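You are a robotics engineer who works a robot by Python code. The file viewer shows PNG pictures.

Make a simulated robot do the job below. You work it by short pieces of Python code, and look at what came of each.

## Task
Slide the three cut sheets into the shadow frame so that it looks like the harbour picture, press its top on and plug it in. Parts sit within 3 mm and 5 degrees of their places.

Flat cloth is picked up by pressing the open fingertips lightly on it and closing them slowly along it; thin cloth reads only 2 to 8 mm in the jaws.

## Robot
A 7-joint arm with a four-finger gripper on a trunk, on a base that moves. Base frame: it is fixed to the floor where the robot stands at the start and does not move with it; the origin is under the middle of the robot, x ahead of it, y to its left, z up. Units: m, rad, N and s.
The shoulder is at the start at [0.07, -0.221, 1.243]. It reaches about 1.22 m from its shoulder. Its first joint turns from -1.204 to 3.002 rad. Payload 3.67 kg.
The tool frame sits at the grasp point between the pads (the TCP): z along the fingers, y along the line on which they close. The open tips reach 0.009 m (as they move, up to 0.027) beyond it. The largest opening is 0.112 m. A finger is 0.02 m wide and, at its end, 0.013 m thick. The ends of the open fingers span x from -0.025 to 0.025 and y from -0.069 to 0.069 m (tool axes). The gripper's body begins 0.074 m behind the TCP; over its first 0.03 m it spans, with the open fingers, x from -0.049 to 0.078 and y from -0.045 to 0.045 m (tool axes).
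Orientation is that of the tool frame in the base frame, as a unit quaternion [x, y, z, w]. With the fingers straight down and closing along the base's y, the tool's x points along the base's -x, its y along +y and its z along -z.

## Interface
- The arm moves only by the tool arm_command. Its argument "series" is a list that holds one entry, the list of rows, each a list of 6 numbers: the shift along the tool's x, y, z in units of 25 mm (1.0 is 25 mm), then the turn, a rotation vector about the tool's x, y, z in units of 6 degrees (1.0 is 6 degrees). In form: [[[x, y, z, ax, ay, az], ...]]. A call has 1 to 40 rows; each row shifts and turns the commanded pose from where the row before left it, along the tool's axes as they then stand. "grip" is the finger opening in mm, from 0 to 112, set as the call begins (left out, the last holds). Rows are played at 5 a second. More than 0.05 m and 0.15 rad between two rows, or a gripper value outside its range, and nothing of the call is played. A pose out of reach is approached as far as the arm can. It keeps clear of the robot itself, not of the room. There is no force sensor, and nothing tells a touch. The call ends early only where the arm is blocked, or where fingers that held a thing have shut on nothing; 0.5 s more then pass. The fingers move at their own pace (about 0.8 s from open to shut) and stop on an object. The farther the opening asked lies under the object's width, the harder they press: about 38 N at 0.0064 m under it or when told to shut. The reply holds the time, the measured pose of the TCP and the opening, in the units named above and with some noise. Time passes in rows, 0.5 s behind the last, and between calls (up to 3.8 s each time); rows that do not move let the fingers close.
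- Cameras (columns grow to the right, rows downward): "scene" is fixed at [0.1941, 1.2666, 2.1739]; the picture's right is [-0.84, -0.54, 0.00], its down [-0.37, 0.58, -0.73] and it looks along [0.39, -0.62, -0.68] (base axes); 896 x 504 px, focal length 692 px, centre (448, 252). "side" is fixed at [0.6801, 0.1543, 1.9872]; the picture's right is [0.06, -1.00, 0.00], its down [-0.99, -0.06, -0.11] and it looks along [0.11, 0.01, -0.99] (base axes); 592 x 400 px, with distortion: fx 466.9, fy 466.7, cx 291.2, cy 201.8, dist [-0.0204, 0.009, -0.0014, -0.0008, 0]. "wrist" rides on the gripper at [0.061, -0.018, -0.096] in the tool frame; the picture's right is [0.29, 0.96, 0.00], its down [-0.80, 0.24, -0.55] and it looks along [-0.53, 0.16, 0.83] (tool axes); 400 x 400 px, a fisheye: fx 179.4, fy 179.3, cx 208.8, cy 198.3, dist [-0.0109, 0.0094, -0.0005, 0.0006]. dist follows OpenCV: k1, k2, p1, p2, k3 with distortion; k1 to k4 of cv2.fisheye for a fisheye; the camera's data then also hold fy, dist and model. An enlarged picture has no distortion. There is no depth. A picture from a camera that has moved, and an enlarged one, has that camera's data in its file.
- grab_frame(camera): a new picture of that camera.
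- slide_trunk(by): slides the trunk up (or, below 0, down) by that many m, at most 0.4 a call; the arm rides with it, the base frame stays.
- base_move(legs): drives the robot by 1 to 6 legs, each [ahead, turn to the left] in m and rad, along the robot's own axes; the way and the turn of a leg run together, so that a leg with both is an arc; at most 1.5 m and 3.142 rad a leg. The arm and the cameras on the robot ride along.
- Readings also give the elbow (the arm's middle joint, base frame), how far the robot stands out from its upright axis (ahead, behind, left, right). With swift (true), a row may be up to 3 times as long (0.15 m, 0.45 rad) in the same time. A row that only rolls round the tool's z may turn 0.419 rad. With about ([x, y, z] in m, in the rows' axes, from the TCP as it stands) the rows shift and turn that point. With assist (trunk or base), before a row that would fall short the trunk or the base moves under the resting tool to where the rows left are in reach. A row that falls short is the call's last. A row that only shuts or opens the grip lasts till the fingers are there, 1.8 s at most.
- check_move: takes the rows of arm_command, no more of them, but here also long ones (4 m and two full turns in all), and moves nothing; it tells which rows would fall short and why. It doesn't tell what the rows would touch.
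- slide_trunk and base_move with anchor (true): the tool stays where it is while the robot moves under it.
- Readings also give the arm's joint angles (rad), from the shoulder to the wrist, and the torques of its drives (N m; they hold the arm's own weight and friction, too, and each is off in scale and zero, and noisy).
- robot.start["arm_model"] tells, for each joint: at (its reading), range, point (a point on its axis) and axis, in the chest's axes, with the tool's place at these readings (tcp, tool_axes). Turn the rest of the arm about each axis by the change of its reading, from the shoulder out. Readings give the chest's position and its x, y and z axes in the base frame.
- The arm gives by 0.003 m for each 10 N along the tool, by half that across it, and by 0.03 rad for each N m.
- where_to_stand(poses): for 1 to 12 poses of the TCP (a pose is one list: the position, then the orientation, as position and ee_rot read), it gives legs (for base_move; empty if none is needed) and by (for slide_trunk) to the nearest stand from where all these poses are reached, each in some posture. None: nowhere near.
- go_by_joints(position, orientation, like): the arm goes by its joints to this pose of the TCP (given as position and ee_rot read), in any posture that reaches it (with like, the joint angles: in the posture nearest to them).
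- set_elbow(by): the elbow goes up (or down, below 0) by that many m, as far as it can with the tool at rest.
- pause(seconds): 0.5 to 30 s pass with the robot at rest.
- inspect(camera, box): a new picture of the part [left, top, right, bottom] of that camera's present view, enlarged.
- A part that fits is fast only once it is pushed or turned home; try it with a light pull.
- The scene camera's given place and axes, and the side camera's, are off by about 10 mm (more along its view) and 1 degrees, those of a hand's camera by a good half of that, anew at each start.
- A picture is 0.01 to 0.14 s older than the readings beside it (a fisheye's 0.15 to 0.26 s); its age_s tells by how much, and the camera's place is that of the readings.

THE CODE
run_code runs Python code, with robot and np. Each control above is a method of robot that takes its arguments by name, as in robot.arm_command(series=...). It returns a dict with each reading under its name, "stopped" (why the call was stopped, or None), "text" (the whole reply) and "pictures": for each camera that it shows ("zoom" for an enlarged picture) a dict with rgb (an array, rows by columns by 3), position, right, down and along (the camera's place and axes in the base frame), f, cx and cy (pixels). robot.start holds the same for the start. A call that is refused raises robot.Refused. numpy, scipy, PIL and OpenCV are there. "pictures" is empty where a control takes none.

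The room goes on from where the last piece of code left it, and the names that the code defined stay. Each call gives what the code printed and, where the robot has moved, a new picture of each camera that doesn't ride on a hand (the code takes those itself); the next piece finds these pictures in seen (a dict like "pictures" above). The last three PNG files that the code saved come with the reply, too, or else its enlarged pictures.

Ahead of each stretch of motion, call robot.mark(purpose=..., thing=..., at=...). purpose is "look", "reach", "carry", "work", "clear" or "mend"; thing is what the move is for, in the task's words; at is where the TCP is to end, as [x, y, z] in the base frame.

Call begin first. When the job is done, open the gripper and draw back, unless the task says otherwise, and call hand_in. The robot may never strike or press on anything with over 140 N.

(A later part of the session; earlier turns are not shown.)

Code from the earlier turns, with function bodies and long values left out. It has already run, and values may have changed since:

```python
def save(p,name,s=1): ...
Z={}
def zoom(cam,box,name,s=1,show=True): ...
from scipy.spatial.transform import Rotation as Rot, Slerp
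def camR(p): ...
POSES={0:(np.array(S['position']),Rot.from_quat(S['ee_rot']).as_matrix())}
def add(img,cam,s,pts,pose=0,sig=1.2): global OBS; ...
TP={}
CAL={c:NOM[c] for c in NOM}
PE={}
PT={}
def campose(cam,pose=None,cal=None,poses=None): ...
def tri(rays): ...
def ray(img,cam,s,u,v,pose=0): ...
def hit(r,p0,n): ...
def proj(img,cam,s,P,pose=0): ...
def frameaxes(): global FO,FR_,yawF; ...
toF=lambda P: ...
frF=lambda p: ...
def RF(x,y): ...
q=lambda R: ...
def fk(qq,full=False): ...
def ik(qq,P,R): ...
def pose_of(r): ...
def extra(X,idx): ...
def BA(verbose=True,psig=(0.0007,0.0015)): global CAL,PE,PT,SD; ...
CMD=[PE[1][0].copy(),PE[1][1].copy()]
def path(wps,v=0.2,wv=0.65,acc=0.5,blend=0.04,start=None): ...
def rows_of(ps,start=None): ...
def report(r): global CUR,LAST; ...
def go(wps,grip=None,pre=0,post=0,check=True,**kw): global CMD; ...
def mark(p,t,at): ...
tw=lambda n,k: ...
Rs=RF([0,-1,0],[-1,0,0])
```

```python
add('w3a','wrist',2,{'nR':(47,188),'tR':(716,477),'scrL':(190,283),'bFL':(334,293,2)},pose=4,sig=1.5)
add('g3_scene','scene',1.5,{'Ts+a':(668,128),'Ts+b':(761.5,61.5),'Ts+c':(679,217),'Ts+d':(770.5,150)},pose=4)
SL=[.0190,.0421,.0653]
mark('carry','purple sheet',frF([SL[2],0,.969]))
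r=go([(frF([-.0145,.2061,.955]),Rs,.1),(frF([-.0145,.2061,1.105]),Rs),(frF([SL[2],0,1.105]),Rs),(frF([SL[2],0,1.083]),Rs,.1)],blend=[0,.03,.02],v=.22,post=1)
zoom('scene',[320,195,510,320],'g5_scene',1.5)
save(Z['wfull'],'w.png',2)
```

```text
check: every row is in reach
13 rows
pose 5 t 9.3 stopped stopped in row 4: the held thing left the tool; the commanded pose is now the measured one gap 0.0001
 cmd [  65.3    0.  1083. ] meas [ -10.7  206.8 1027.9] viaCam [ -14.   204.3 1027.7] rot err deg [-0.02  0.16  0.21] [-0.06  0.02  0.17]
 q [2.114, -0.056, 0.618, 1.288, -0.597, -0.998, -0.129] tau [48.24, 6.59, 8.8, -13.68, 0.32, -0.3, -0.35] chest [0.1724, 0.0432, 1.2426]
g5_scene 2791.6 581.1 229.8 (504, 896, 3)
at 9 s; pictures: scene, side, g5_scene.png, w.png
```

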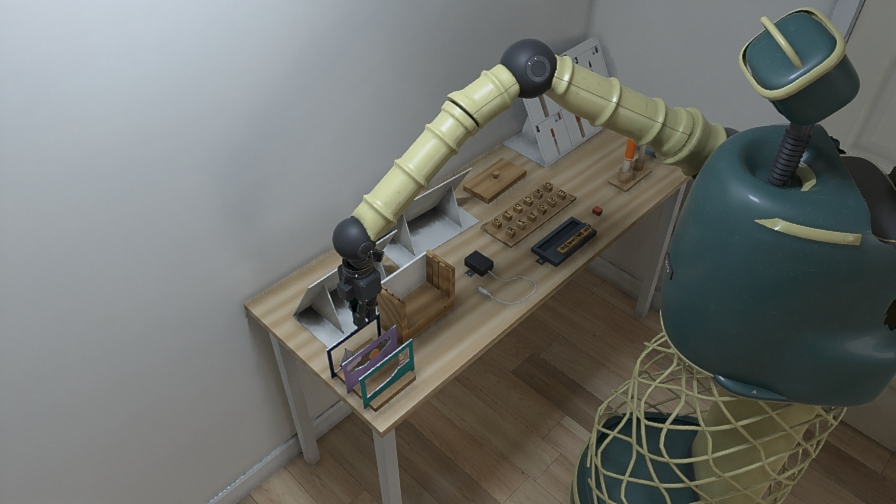

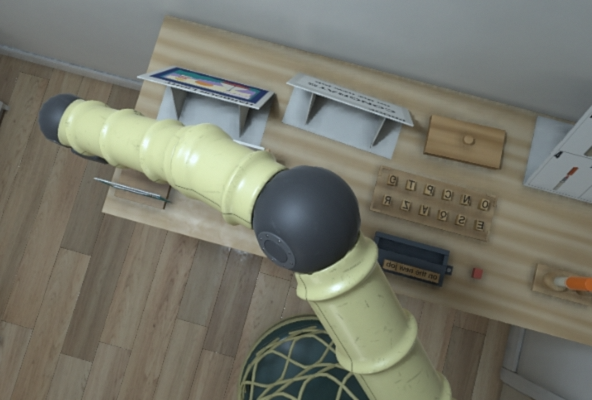

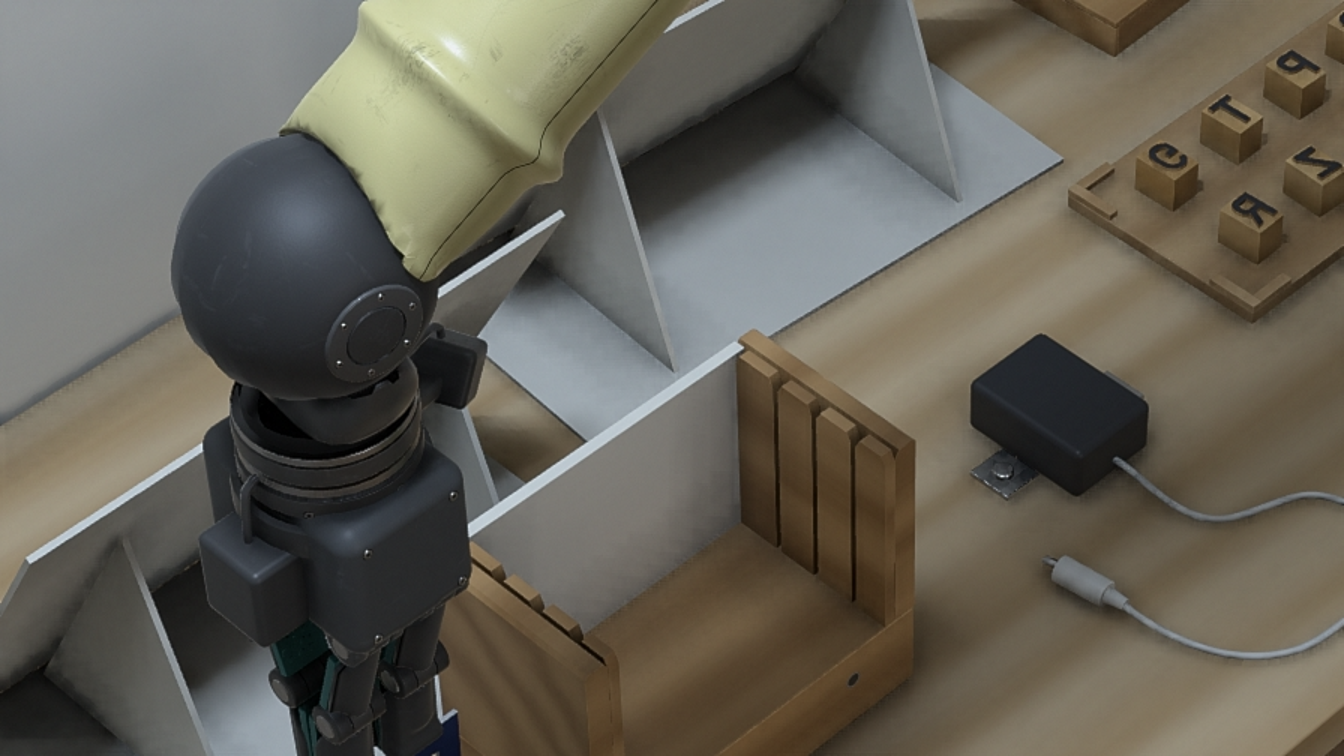

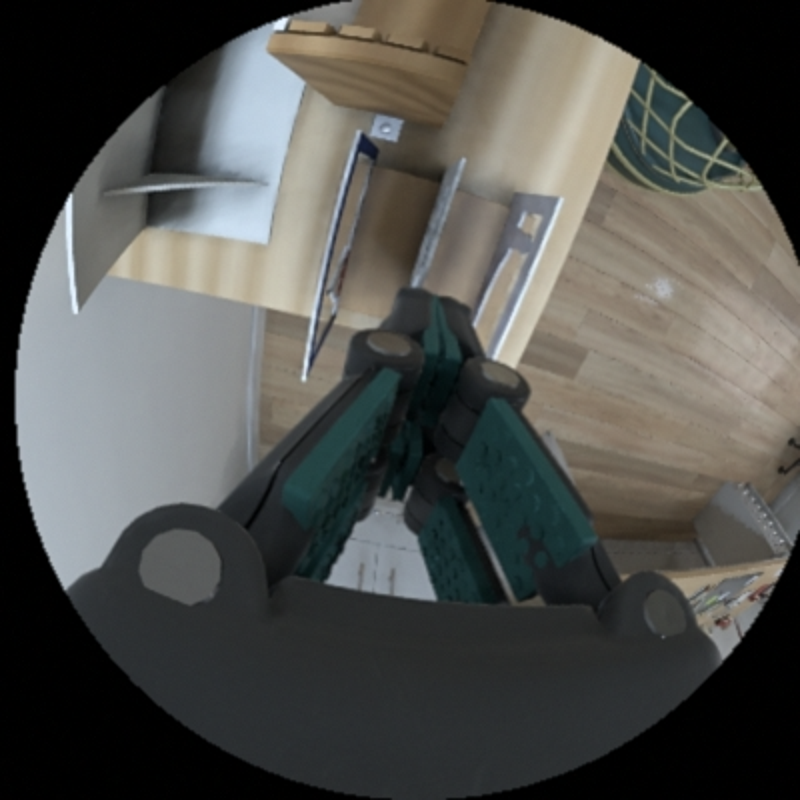

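```python
print(r['text'])
CMD=[POSES[5][0].copy(),POSES[5][1].copy()]
zoom('scene',[290,308,450,415],'rack5_scene',1.5)
zoom('wrist',[160,50,290,180],'w5a',3)
zoom('wrist',[165,135,275,245],'w5b',3)
```

```text
time_s: 9.3
position: [0.8818, 0.5252, 1.0279]
ee_rot: [-0.629, 0.777, 0.001, -0.001]
finger_gap: 0.0001
joint angles: [2.114, -0.056, 0.618, 1.288, -0.597, -0.998, -0.129]
joint torques: [48.24, 6.59, 8.8, -13.68, 0.32, -0.3, -0.35]
elbow: [0.72, 0.133, 1.485]
joints allow a turn about the tool's z of: [2.094, -3.142]
trunk travel left (down, up): [-0.691, 0.149]
robot x, y, heading: [0.1732, 0.0388, 0.484]
stands out: [0.92, 0.28, 0.3, 0.3]
chest position: [0.1724, 0.0432, 1.2426]
chest axes: [[0.8853, 0.465, -0.001], [-0.465, 0.8853, 0.0001], [0.0009, 0.0003, 1.0]]
stopped in row 4: the held thing left the tool; the commanded pose is now the measured one
rack5_scene 3261.2 815.4 -263.8 (504, 896, 3)
w5a 360.0 147.3 436.8 (400, 400, 3)
w5b 598.7 156.3 232.1 (400, 400, 3)
at 9 s; pictures: rack5_scene.png, w5a.png, w5b.png
```

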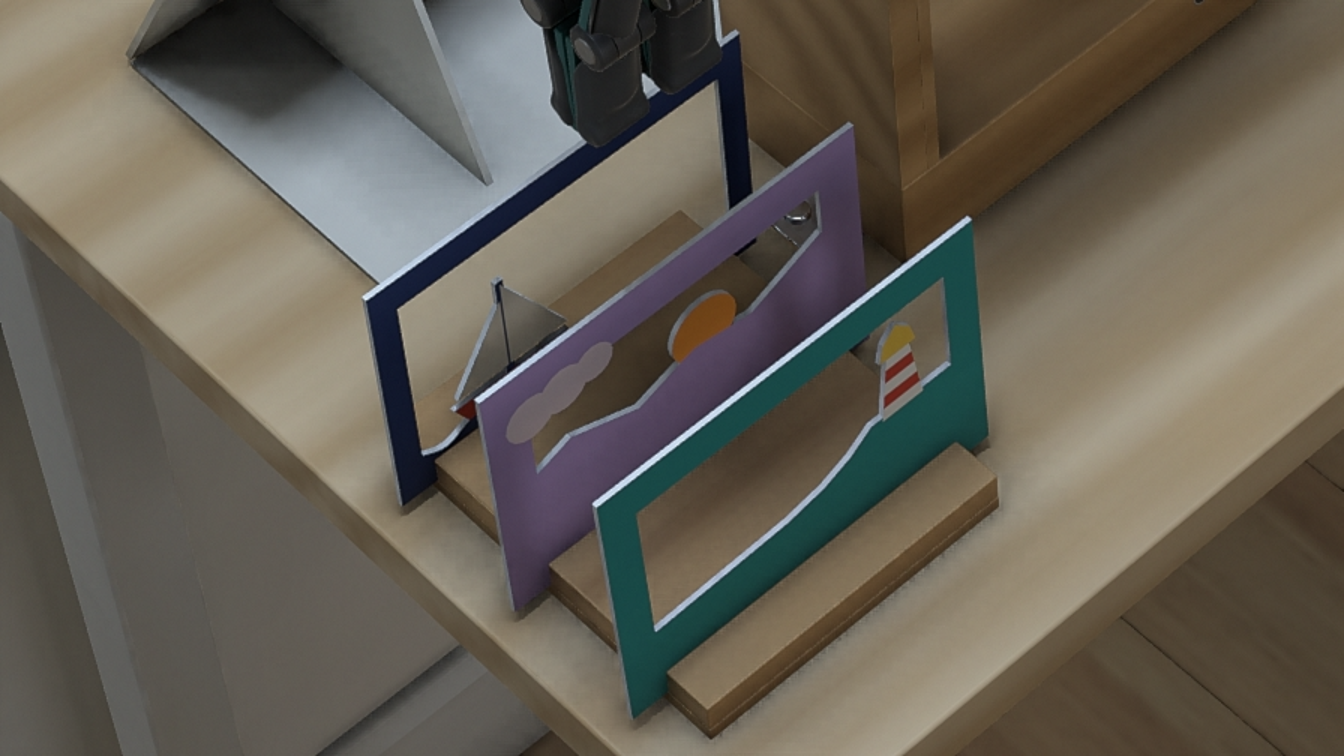

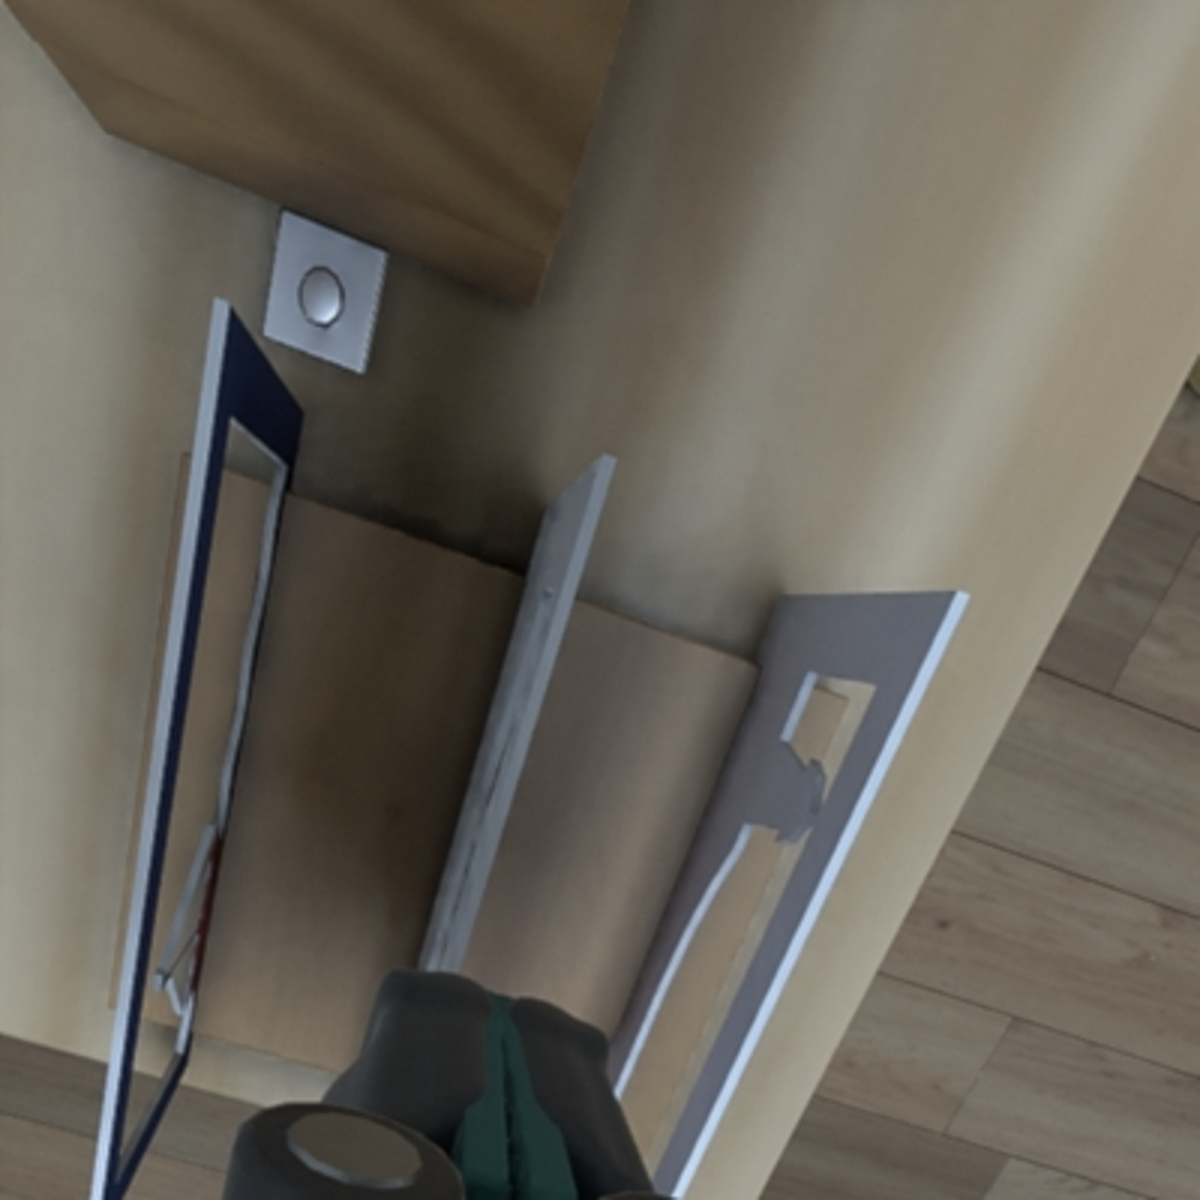

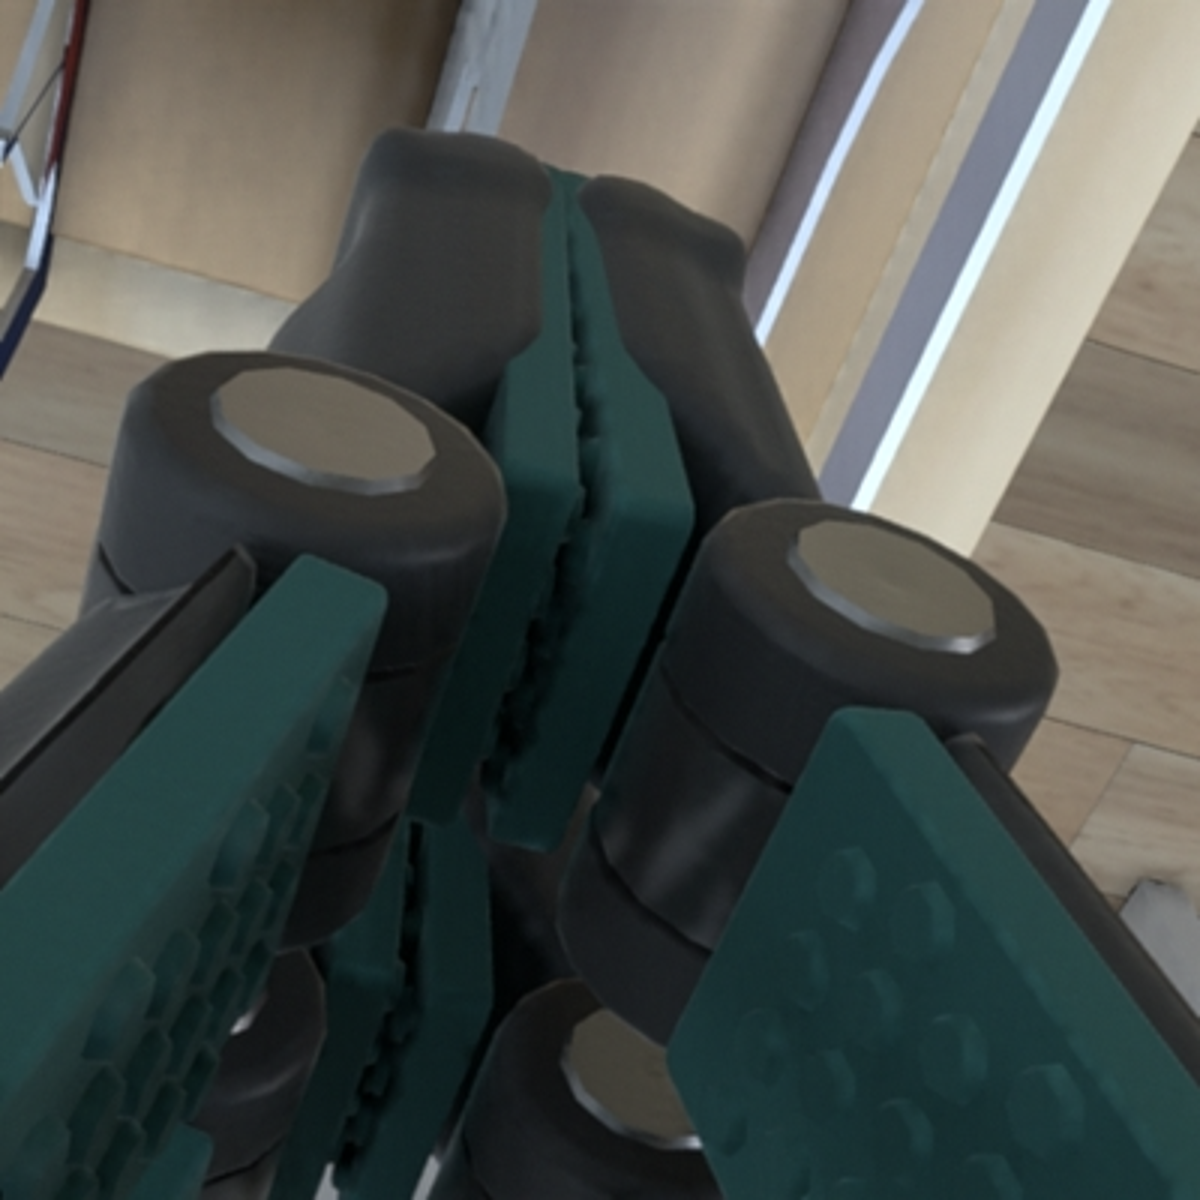

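```python
add('w5a','wrist',3,{'nR':(223,300),'tR':(963,592),'scrL':(321,296),'bFL':(535,306,3)},pose=5,sig=1.5)
add('g5_scene','scene',1.5,{'Ts+a':(368,553),'Ts+b':(454.5,495),'Ts+c':(379.5,639.5),'Ts+d':(463,582)},pose=5)
BA(['Ts+a','nL','nR','pBL','bFL','sFL'])
print(toF(PE[5][0]),toF(PE[4][0]),np.degrees(FR_.T@Rot.from_matrix(PE[4][1]@RF([0,-1,0],[-1,0,0]).T).as_rotvec()))
print('uR now',toF(tri([ray('w5a','wrist',3,608,456,5),ray('rack5_scene','scene',1.5,851,124)]))*1000)
print('uL now',toF(hit(ray('rack5_scene','scene',1.5,477,400),PT['nL'],[0,0,1]))*1000)
zoom('scene',[322,365,392,410],'rk_scene',1.5)
zoom('wrist',[170,60,270,130],'w5c',2.5)
save(Z['w3a']['rgb'][290:400,80:230],'w3crop.png',7)
```

```text
rms 0.5733605989031328 n 161
side [ 0.0023  0.0003 -0.0042  0.0054  0.004   0.004 ] [0.0012 0.0012 0.0014 0.0012 0.0012 0.0013]
scene [-0.0003 -0.0008 -0.0105 -0.0173  0.0028  0.0026] [0.0017 0.0018 0.0022 0.0011 0.0011 0.0011]
wrist [ 0.0036 -0.0002  0.0086  0.0047 -0.004  -0.0024] [0.0002 0.0002 0.0003 0.0012 0.0013 0.0013]
pose 0 [-0.0001  0.0002  0.0003 -0.      0.0005 -0.0003]
pose 1 [ 0.0007 -0.     -0.0003  0.0008  0.0006  0.0002]
pose 2 [-0.0003 -0.0002 -0.0005 -0.0008 -0.0004  0.0004]
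pose 4 [0.0007 0.0001 0.0005 0.0019 0.0001 0.0008]
pose 5 [-0.0011 -0.0001  0.     -0.0014  0.0002 -0.0007]
  outlier w1a scrL [-2.8815 -0.924 ]
yaw -12.22216075749157 [0.8486 0.3207 0.    ]
Ts+a [ -19.0848   40.446  -128.6539] [0.1 0.4 0.7]
nL [ 42.4518 286.1466 918.5386] [0.6 0.6 0.6]
nR [ 42.3696 125.8293 918.5588] [0.5 0.4 0.6]
pBL [ 94.6919  80.9518 945.6075] [0.6 0.5 0.6]
bFL [ -0.1159  92.9286 798.015 ] [0.5 0.5 0.8]
sFL [ -0.1163  93.0009 841.043 ] [0.5 0.5 0.7]
[-0.012   0.2066  1.0279] [-0.0144  0.2063  0.9299] [-0.2355  0.153   0.0874]
uR now [-14.4437 125.8208 917.1025]
uL now [-15.0368 286.2215 918.5386]
rk_scene 7754.5 1467.2 -1265.6 (504, 896, 3)
w5c 543.1 151.9 589.2 (400, 400, 3)
at 9 s; pictures: rk_scene.png, w5c.png, w3crop.png
```

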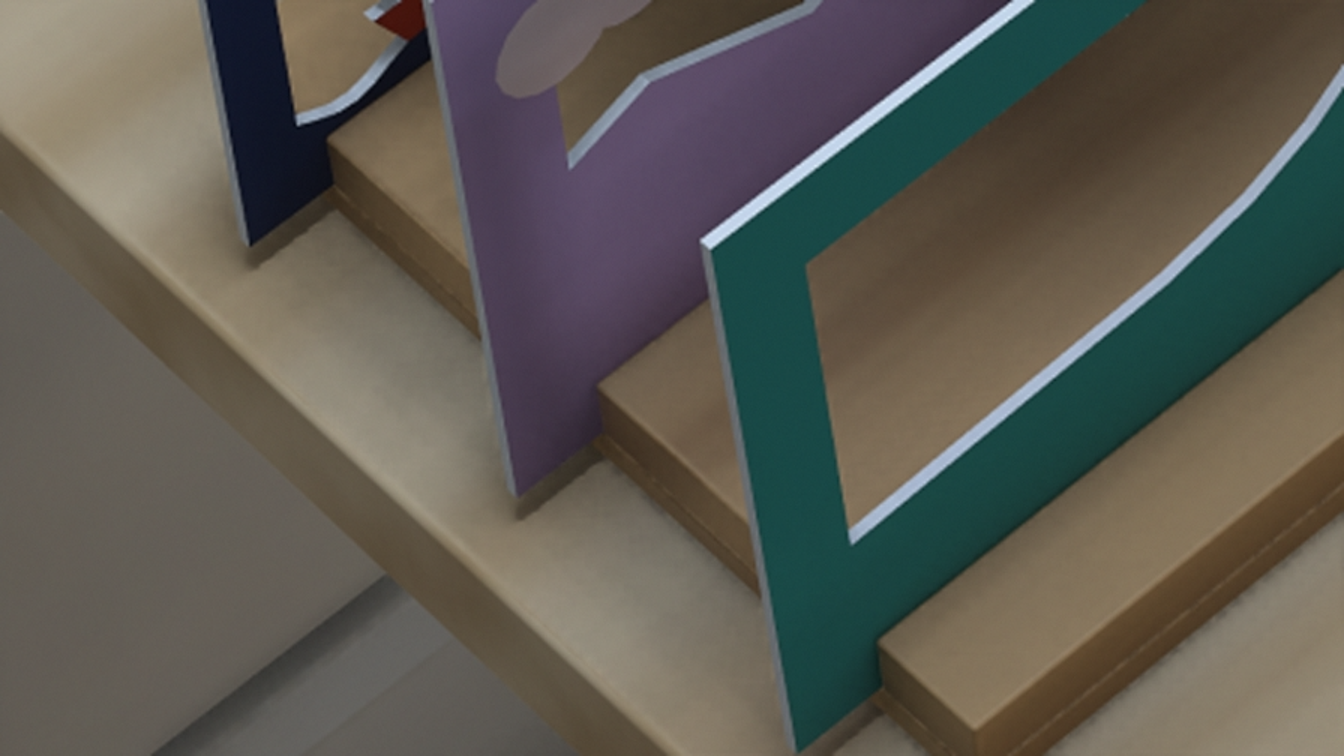

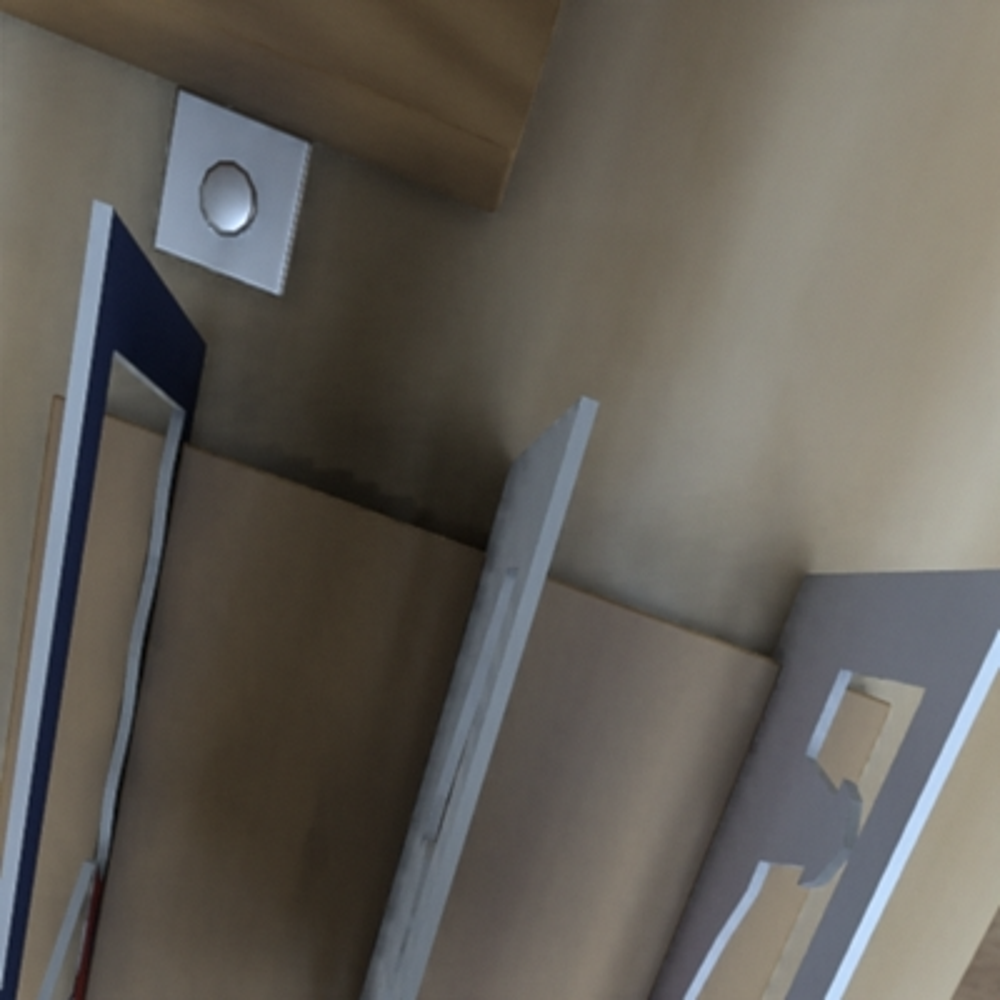

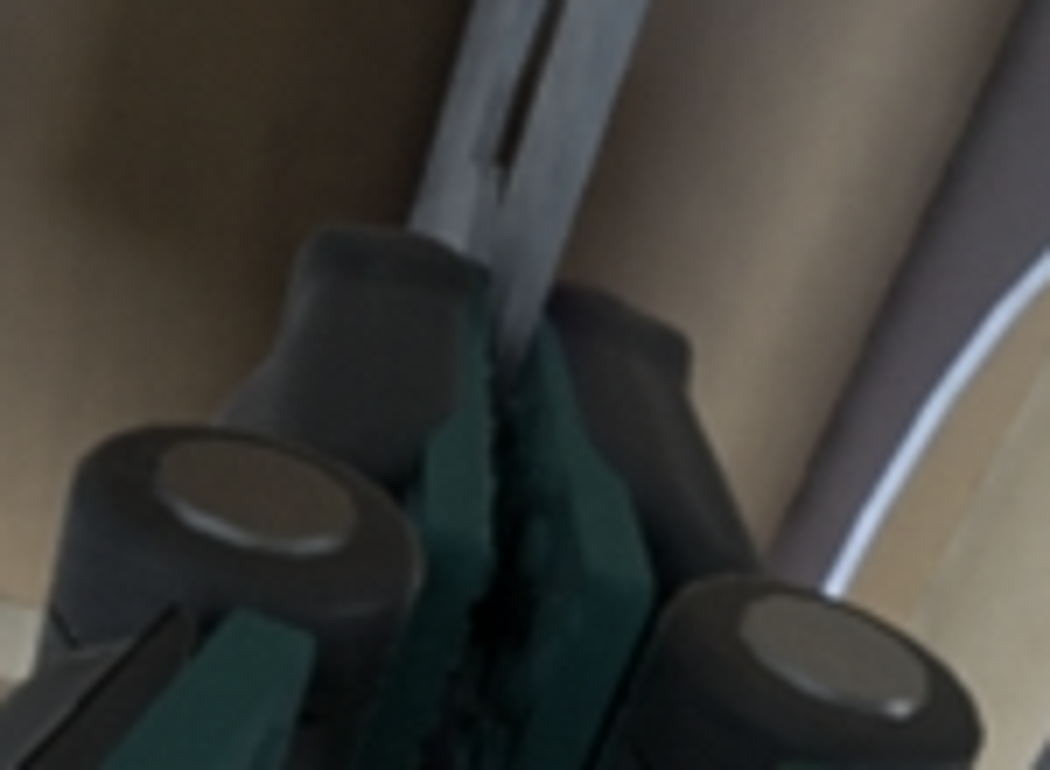

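```python
CMD=[PE[5][0].copy(),PE[5][1].copy()]
Rs=RF([0,-1,0],[-1,0,0])
mark('mend','purple sheet',frF([-.0152,.2062,.925]))
r=go([(frF([-.0152,.2062,.97]),Rs),(frF([-.0152,.2062,.925]),Rs,.08)],grip=20,v=0.15,check=False,blend=0.01)
r=go([],grip=0,post=2)
zoom('wrist',[165,135,275,245],'w7b',2)
zoom('scene',[322,365,392,410],'rk7_scene',1)
r=go([(frF([-.0152,.2062,.930]),Rs)],v=0.015,check=False)
zoom('scene',[322,365,392,410],'rk8_scene',1)
```

```text
7 rows
pose 6 t 11.2 stopped None gap 0.02
 cmd [-15.2 206.2 925. ] meas [-18.8 204.8 926.2] viaCam [-18.9 203.  926. ] rot err deg [-0.09  0.07  0.2 ] [-0.11  0.14  0.17]
 q [2.0, -0.089, 0.565, 1.278, -0.628, -0.885, -0.11] tau [48.61, 6.62, 8.15, -12.71, 0.19, -0.15, -0.37] chest [0.1725, 0.0415, 1.2425]
2 rows
pose 7 t 11.9 stopped None gap 0.0022
 cmd [-15.2 206.2 925. ] meas [-18.7 204.8 925.9] viaCam [-18.3 202.6 924.9] rot err deg [ 0.34 -0.13  0.13] [ 0.34 -0.31  0.15]
 q [2.004, -0.091, 0.562, 1.285, -0.634, -0.873, -0.105] tau [48.53, 6.63, 8.67, -12.71, 0.23, -0.31, -0.35] chest [0.1727, 0.0415, 1.2424]
w7b 598.7 156.3 232.1 (400, 400, 3)
rk7_scene 7754.5 1467.2 -1265.6 (504, 896, 3)
2 rows
pose 8 t 12.6 stopped None gap 0.0022
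 cmd [-15.2 206.2 930. ] meas [-17.1 205.7 930.2] viaCam [-18.1 202.5 930.7] rot err deg [ 0.34 -0.13  0.13] [ 0.25 -0.23  0.11]
 q [2.007, -0.091, 0.565, 1.283, -0.63, -0.878, -0.105] tau [48.92, 5.88, 8.46, -13.07, 0.31, -0.28, -0.34] chest [0.1726, 0.0414, 1.2425]
rk8_scene 7754.5 1467.2 -1265.6 (504, 896, 3)
at 13 s; pictures: scene, side, w7b.png, rk7_scene.png, rk8_scene.png
```

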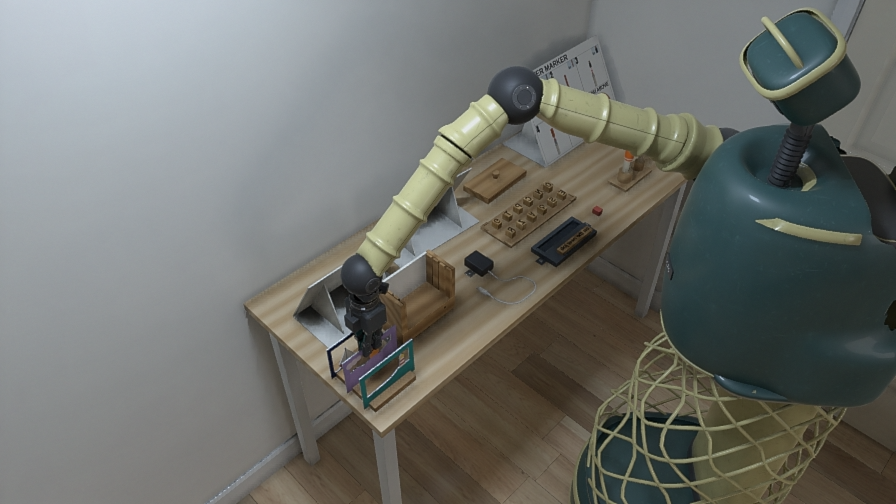

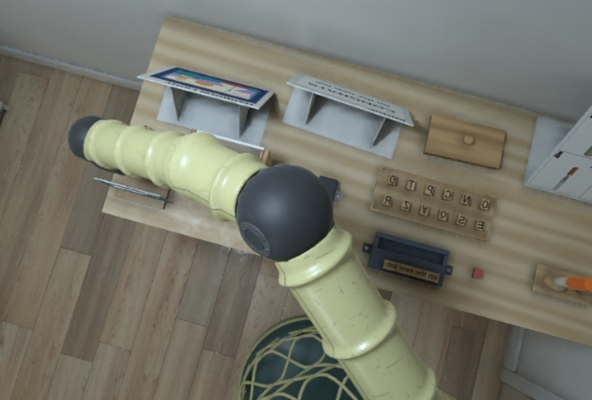

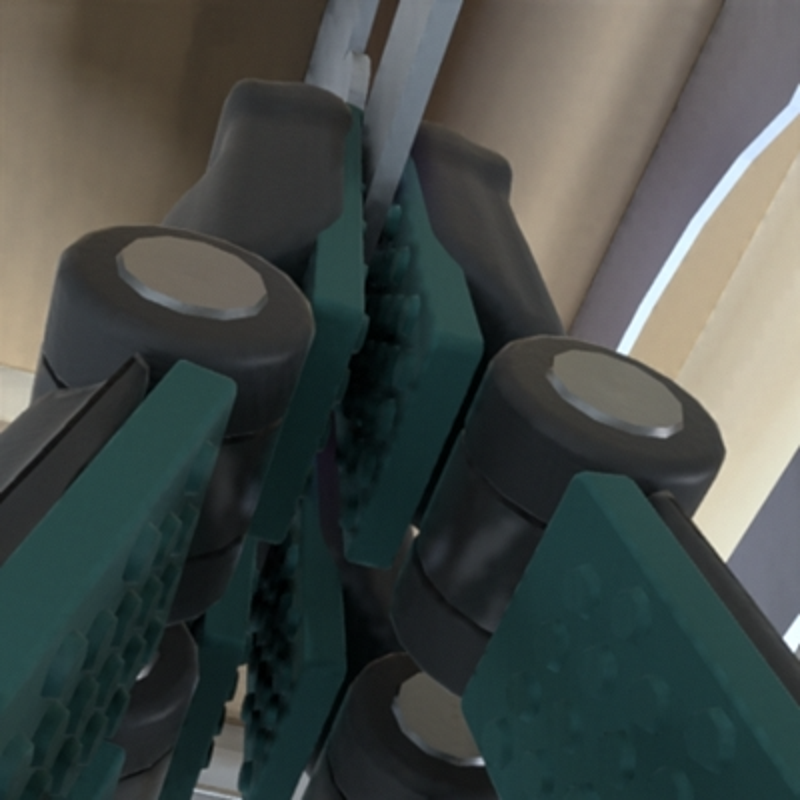

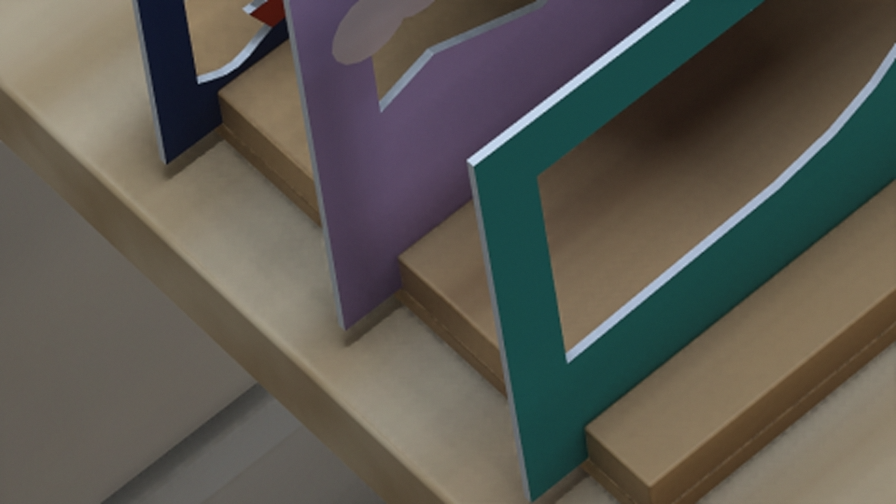

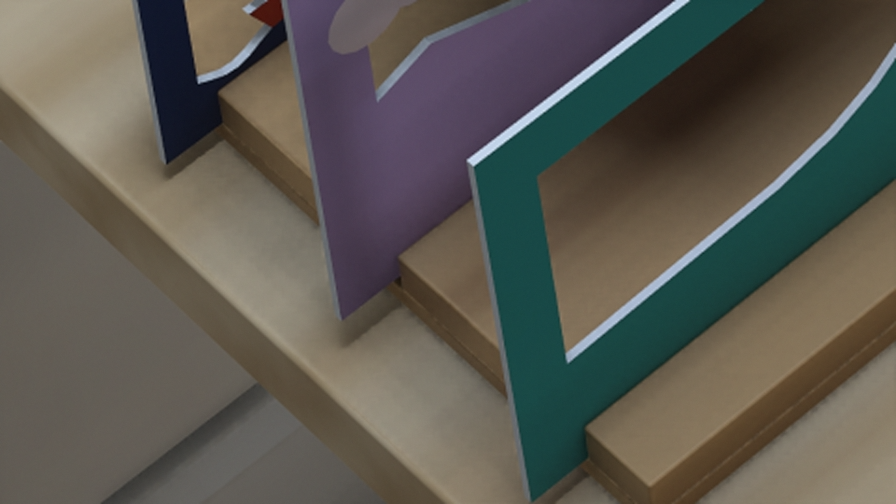

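```python
CMD[0]=CMD[0]+FR_@np.array([-.001,-.0008,.0013])
mark('carry','purple sheet',frF([SL[2],0,.964]))
r=go([(frF([-.0155,.2054,.944]),Rs,.025),(frF([-.0155,.2054,1.10]),Rs),(frF([SL[2],0,1.10]),Rs),(frF([SL[2],0,1.078]),Rs,.08)],blend=[0,.03,.02],v=.18,acc=0.35,post=1)
zoom('scene',[330,205,500,320],'g9_scene',1.5)
save(Z['wfull'],'w.png',2)
```

```text
check: every row is in reach
17 rows
pose 9 t 16.3 stopped None gap 0.0022
 cmd [  65.3   -0.  1078. ] meas [  66.1    0.9 1077.6] viaCam [  64.    -0.8 1077.4] rot err deg [0.07 0.09 0.13] [ 0.   -0.01  0.05]
 q [2.34, 0.258, 0.501, 1.684, -0.688, -0.904, -0.204] tau [41.6, -0.99, 10.09, -12.51, 0.3, -0.29, -0.29] chest [0.1733, 0.0423, 1.2442]
g9_scene 3034.4 592.6 206.0 (504, 896, 3)
at 16 s; pictures: scene, side, g9_scene.png, w.png
```

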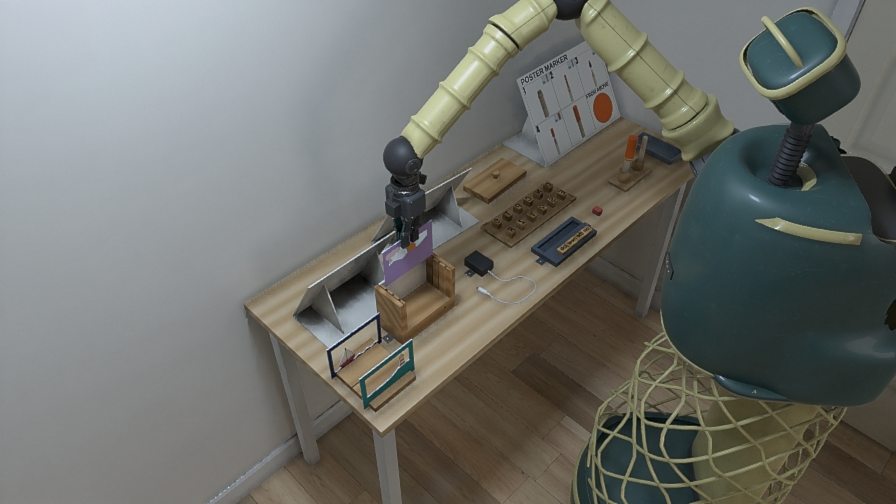

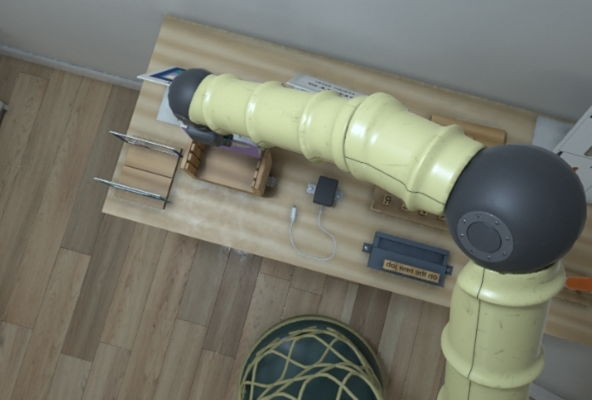

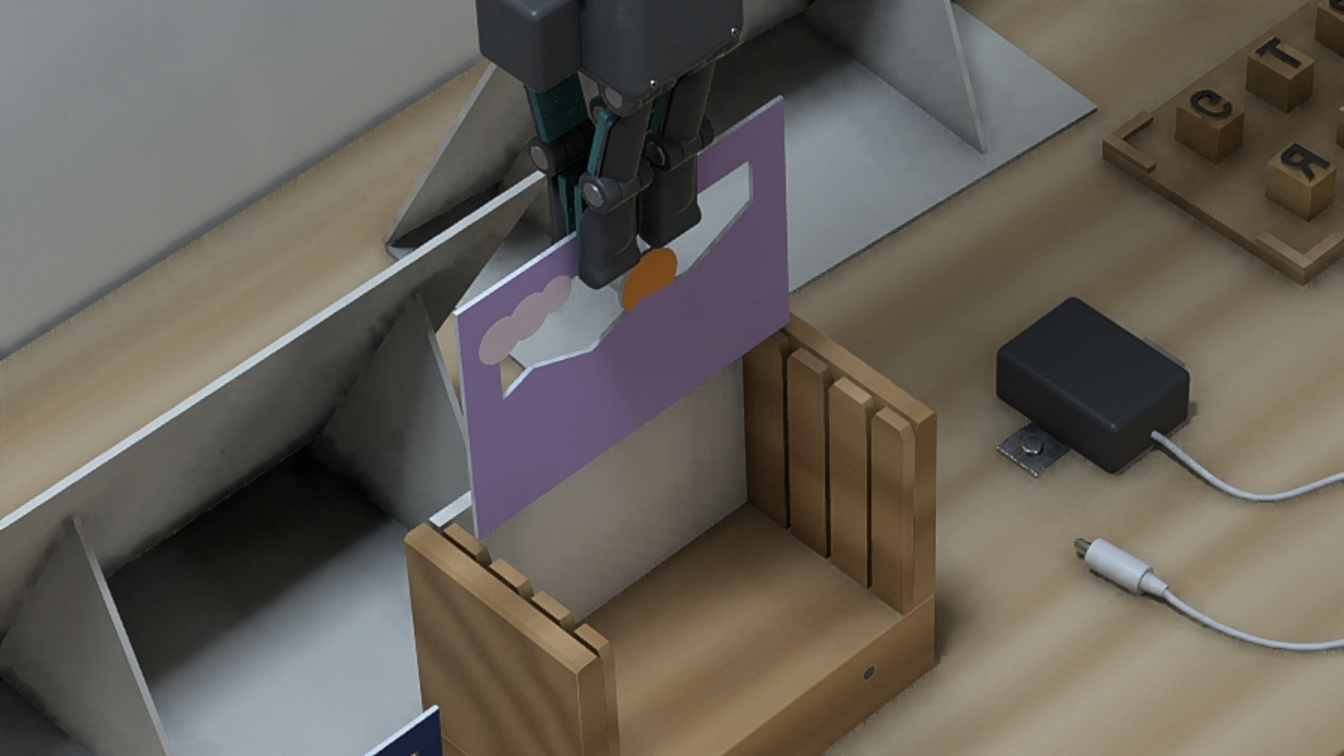

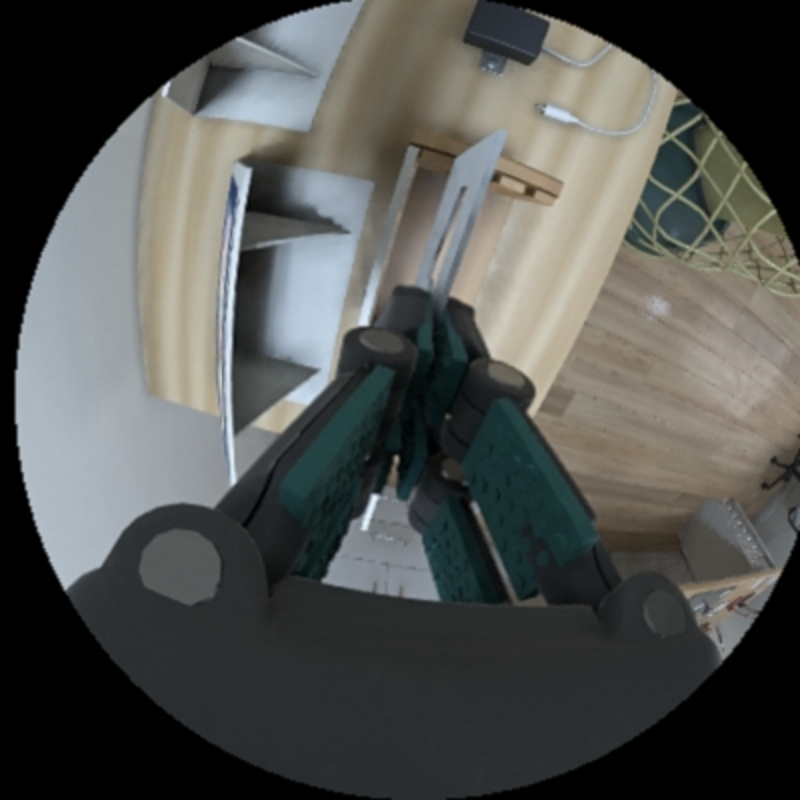

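```python
zoom('wrist',[200,40,290,130],'w9a',3)
zoom('scene',[335,215,485,300],'s9',1.5)
zoom('side',[175,122,290,200],'d9',2)
```

```text
w9a 414.5 68.7 566.2 (400, 400, 3)
s9 4105.3 673.3 219.4 (504, 896, 3)
d9 2384.8 595.8 407.8 (399, 592, 3)
at 16 s; pictures: w9a.png, s9.png, d9.png
```

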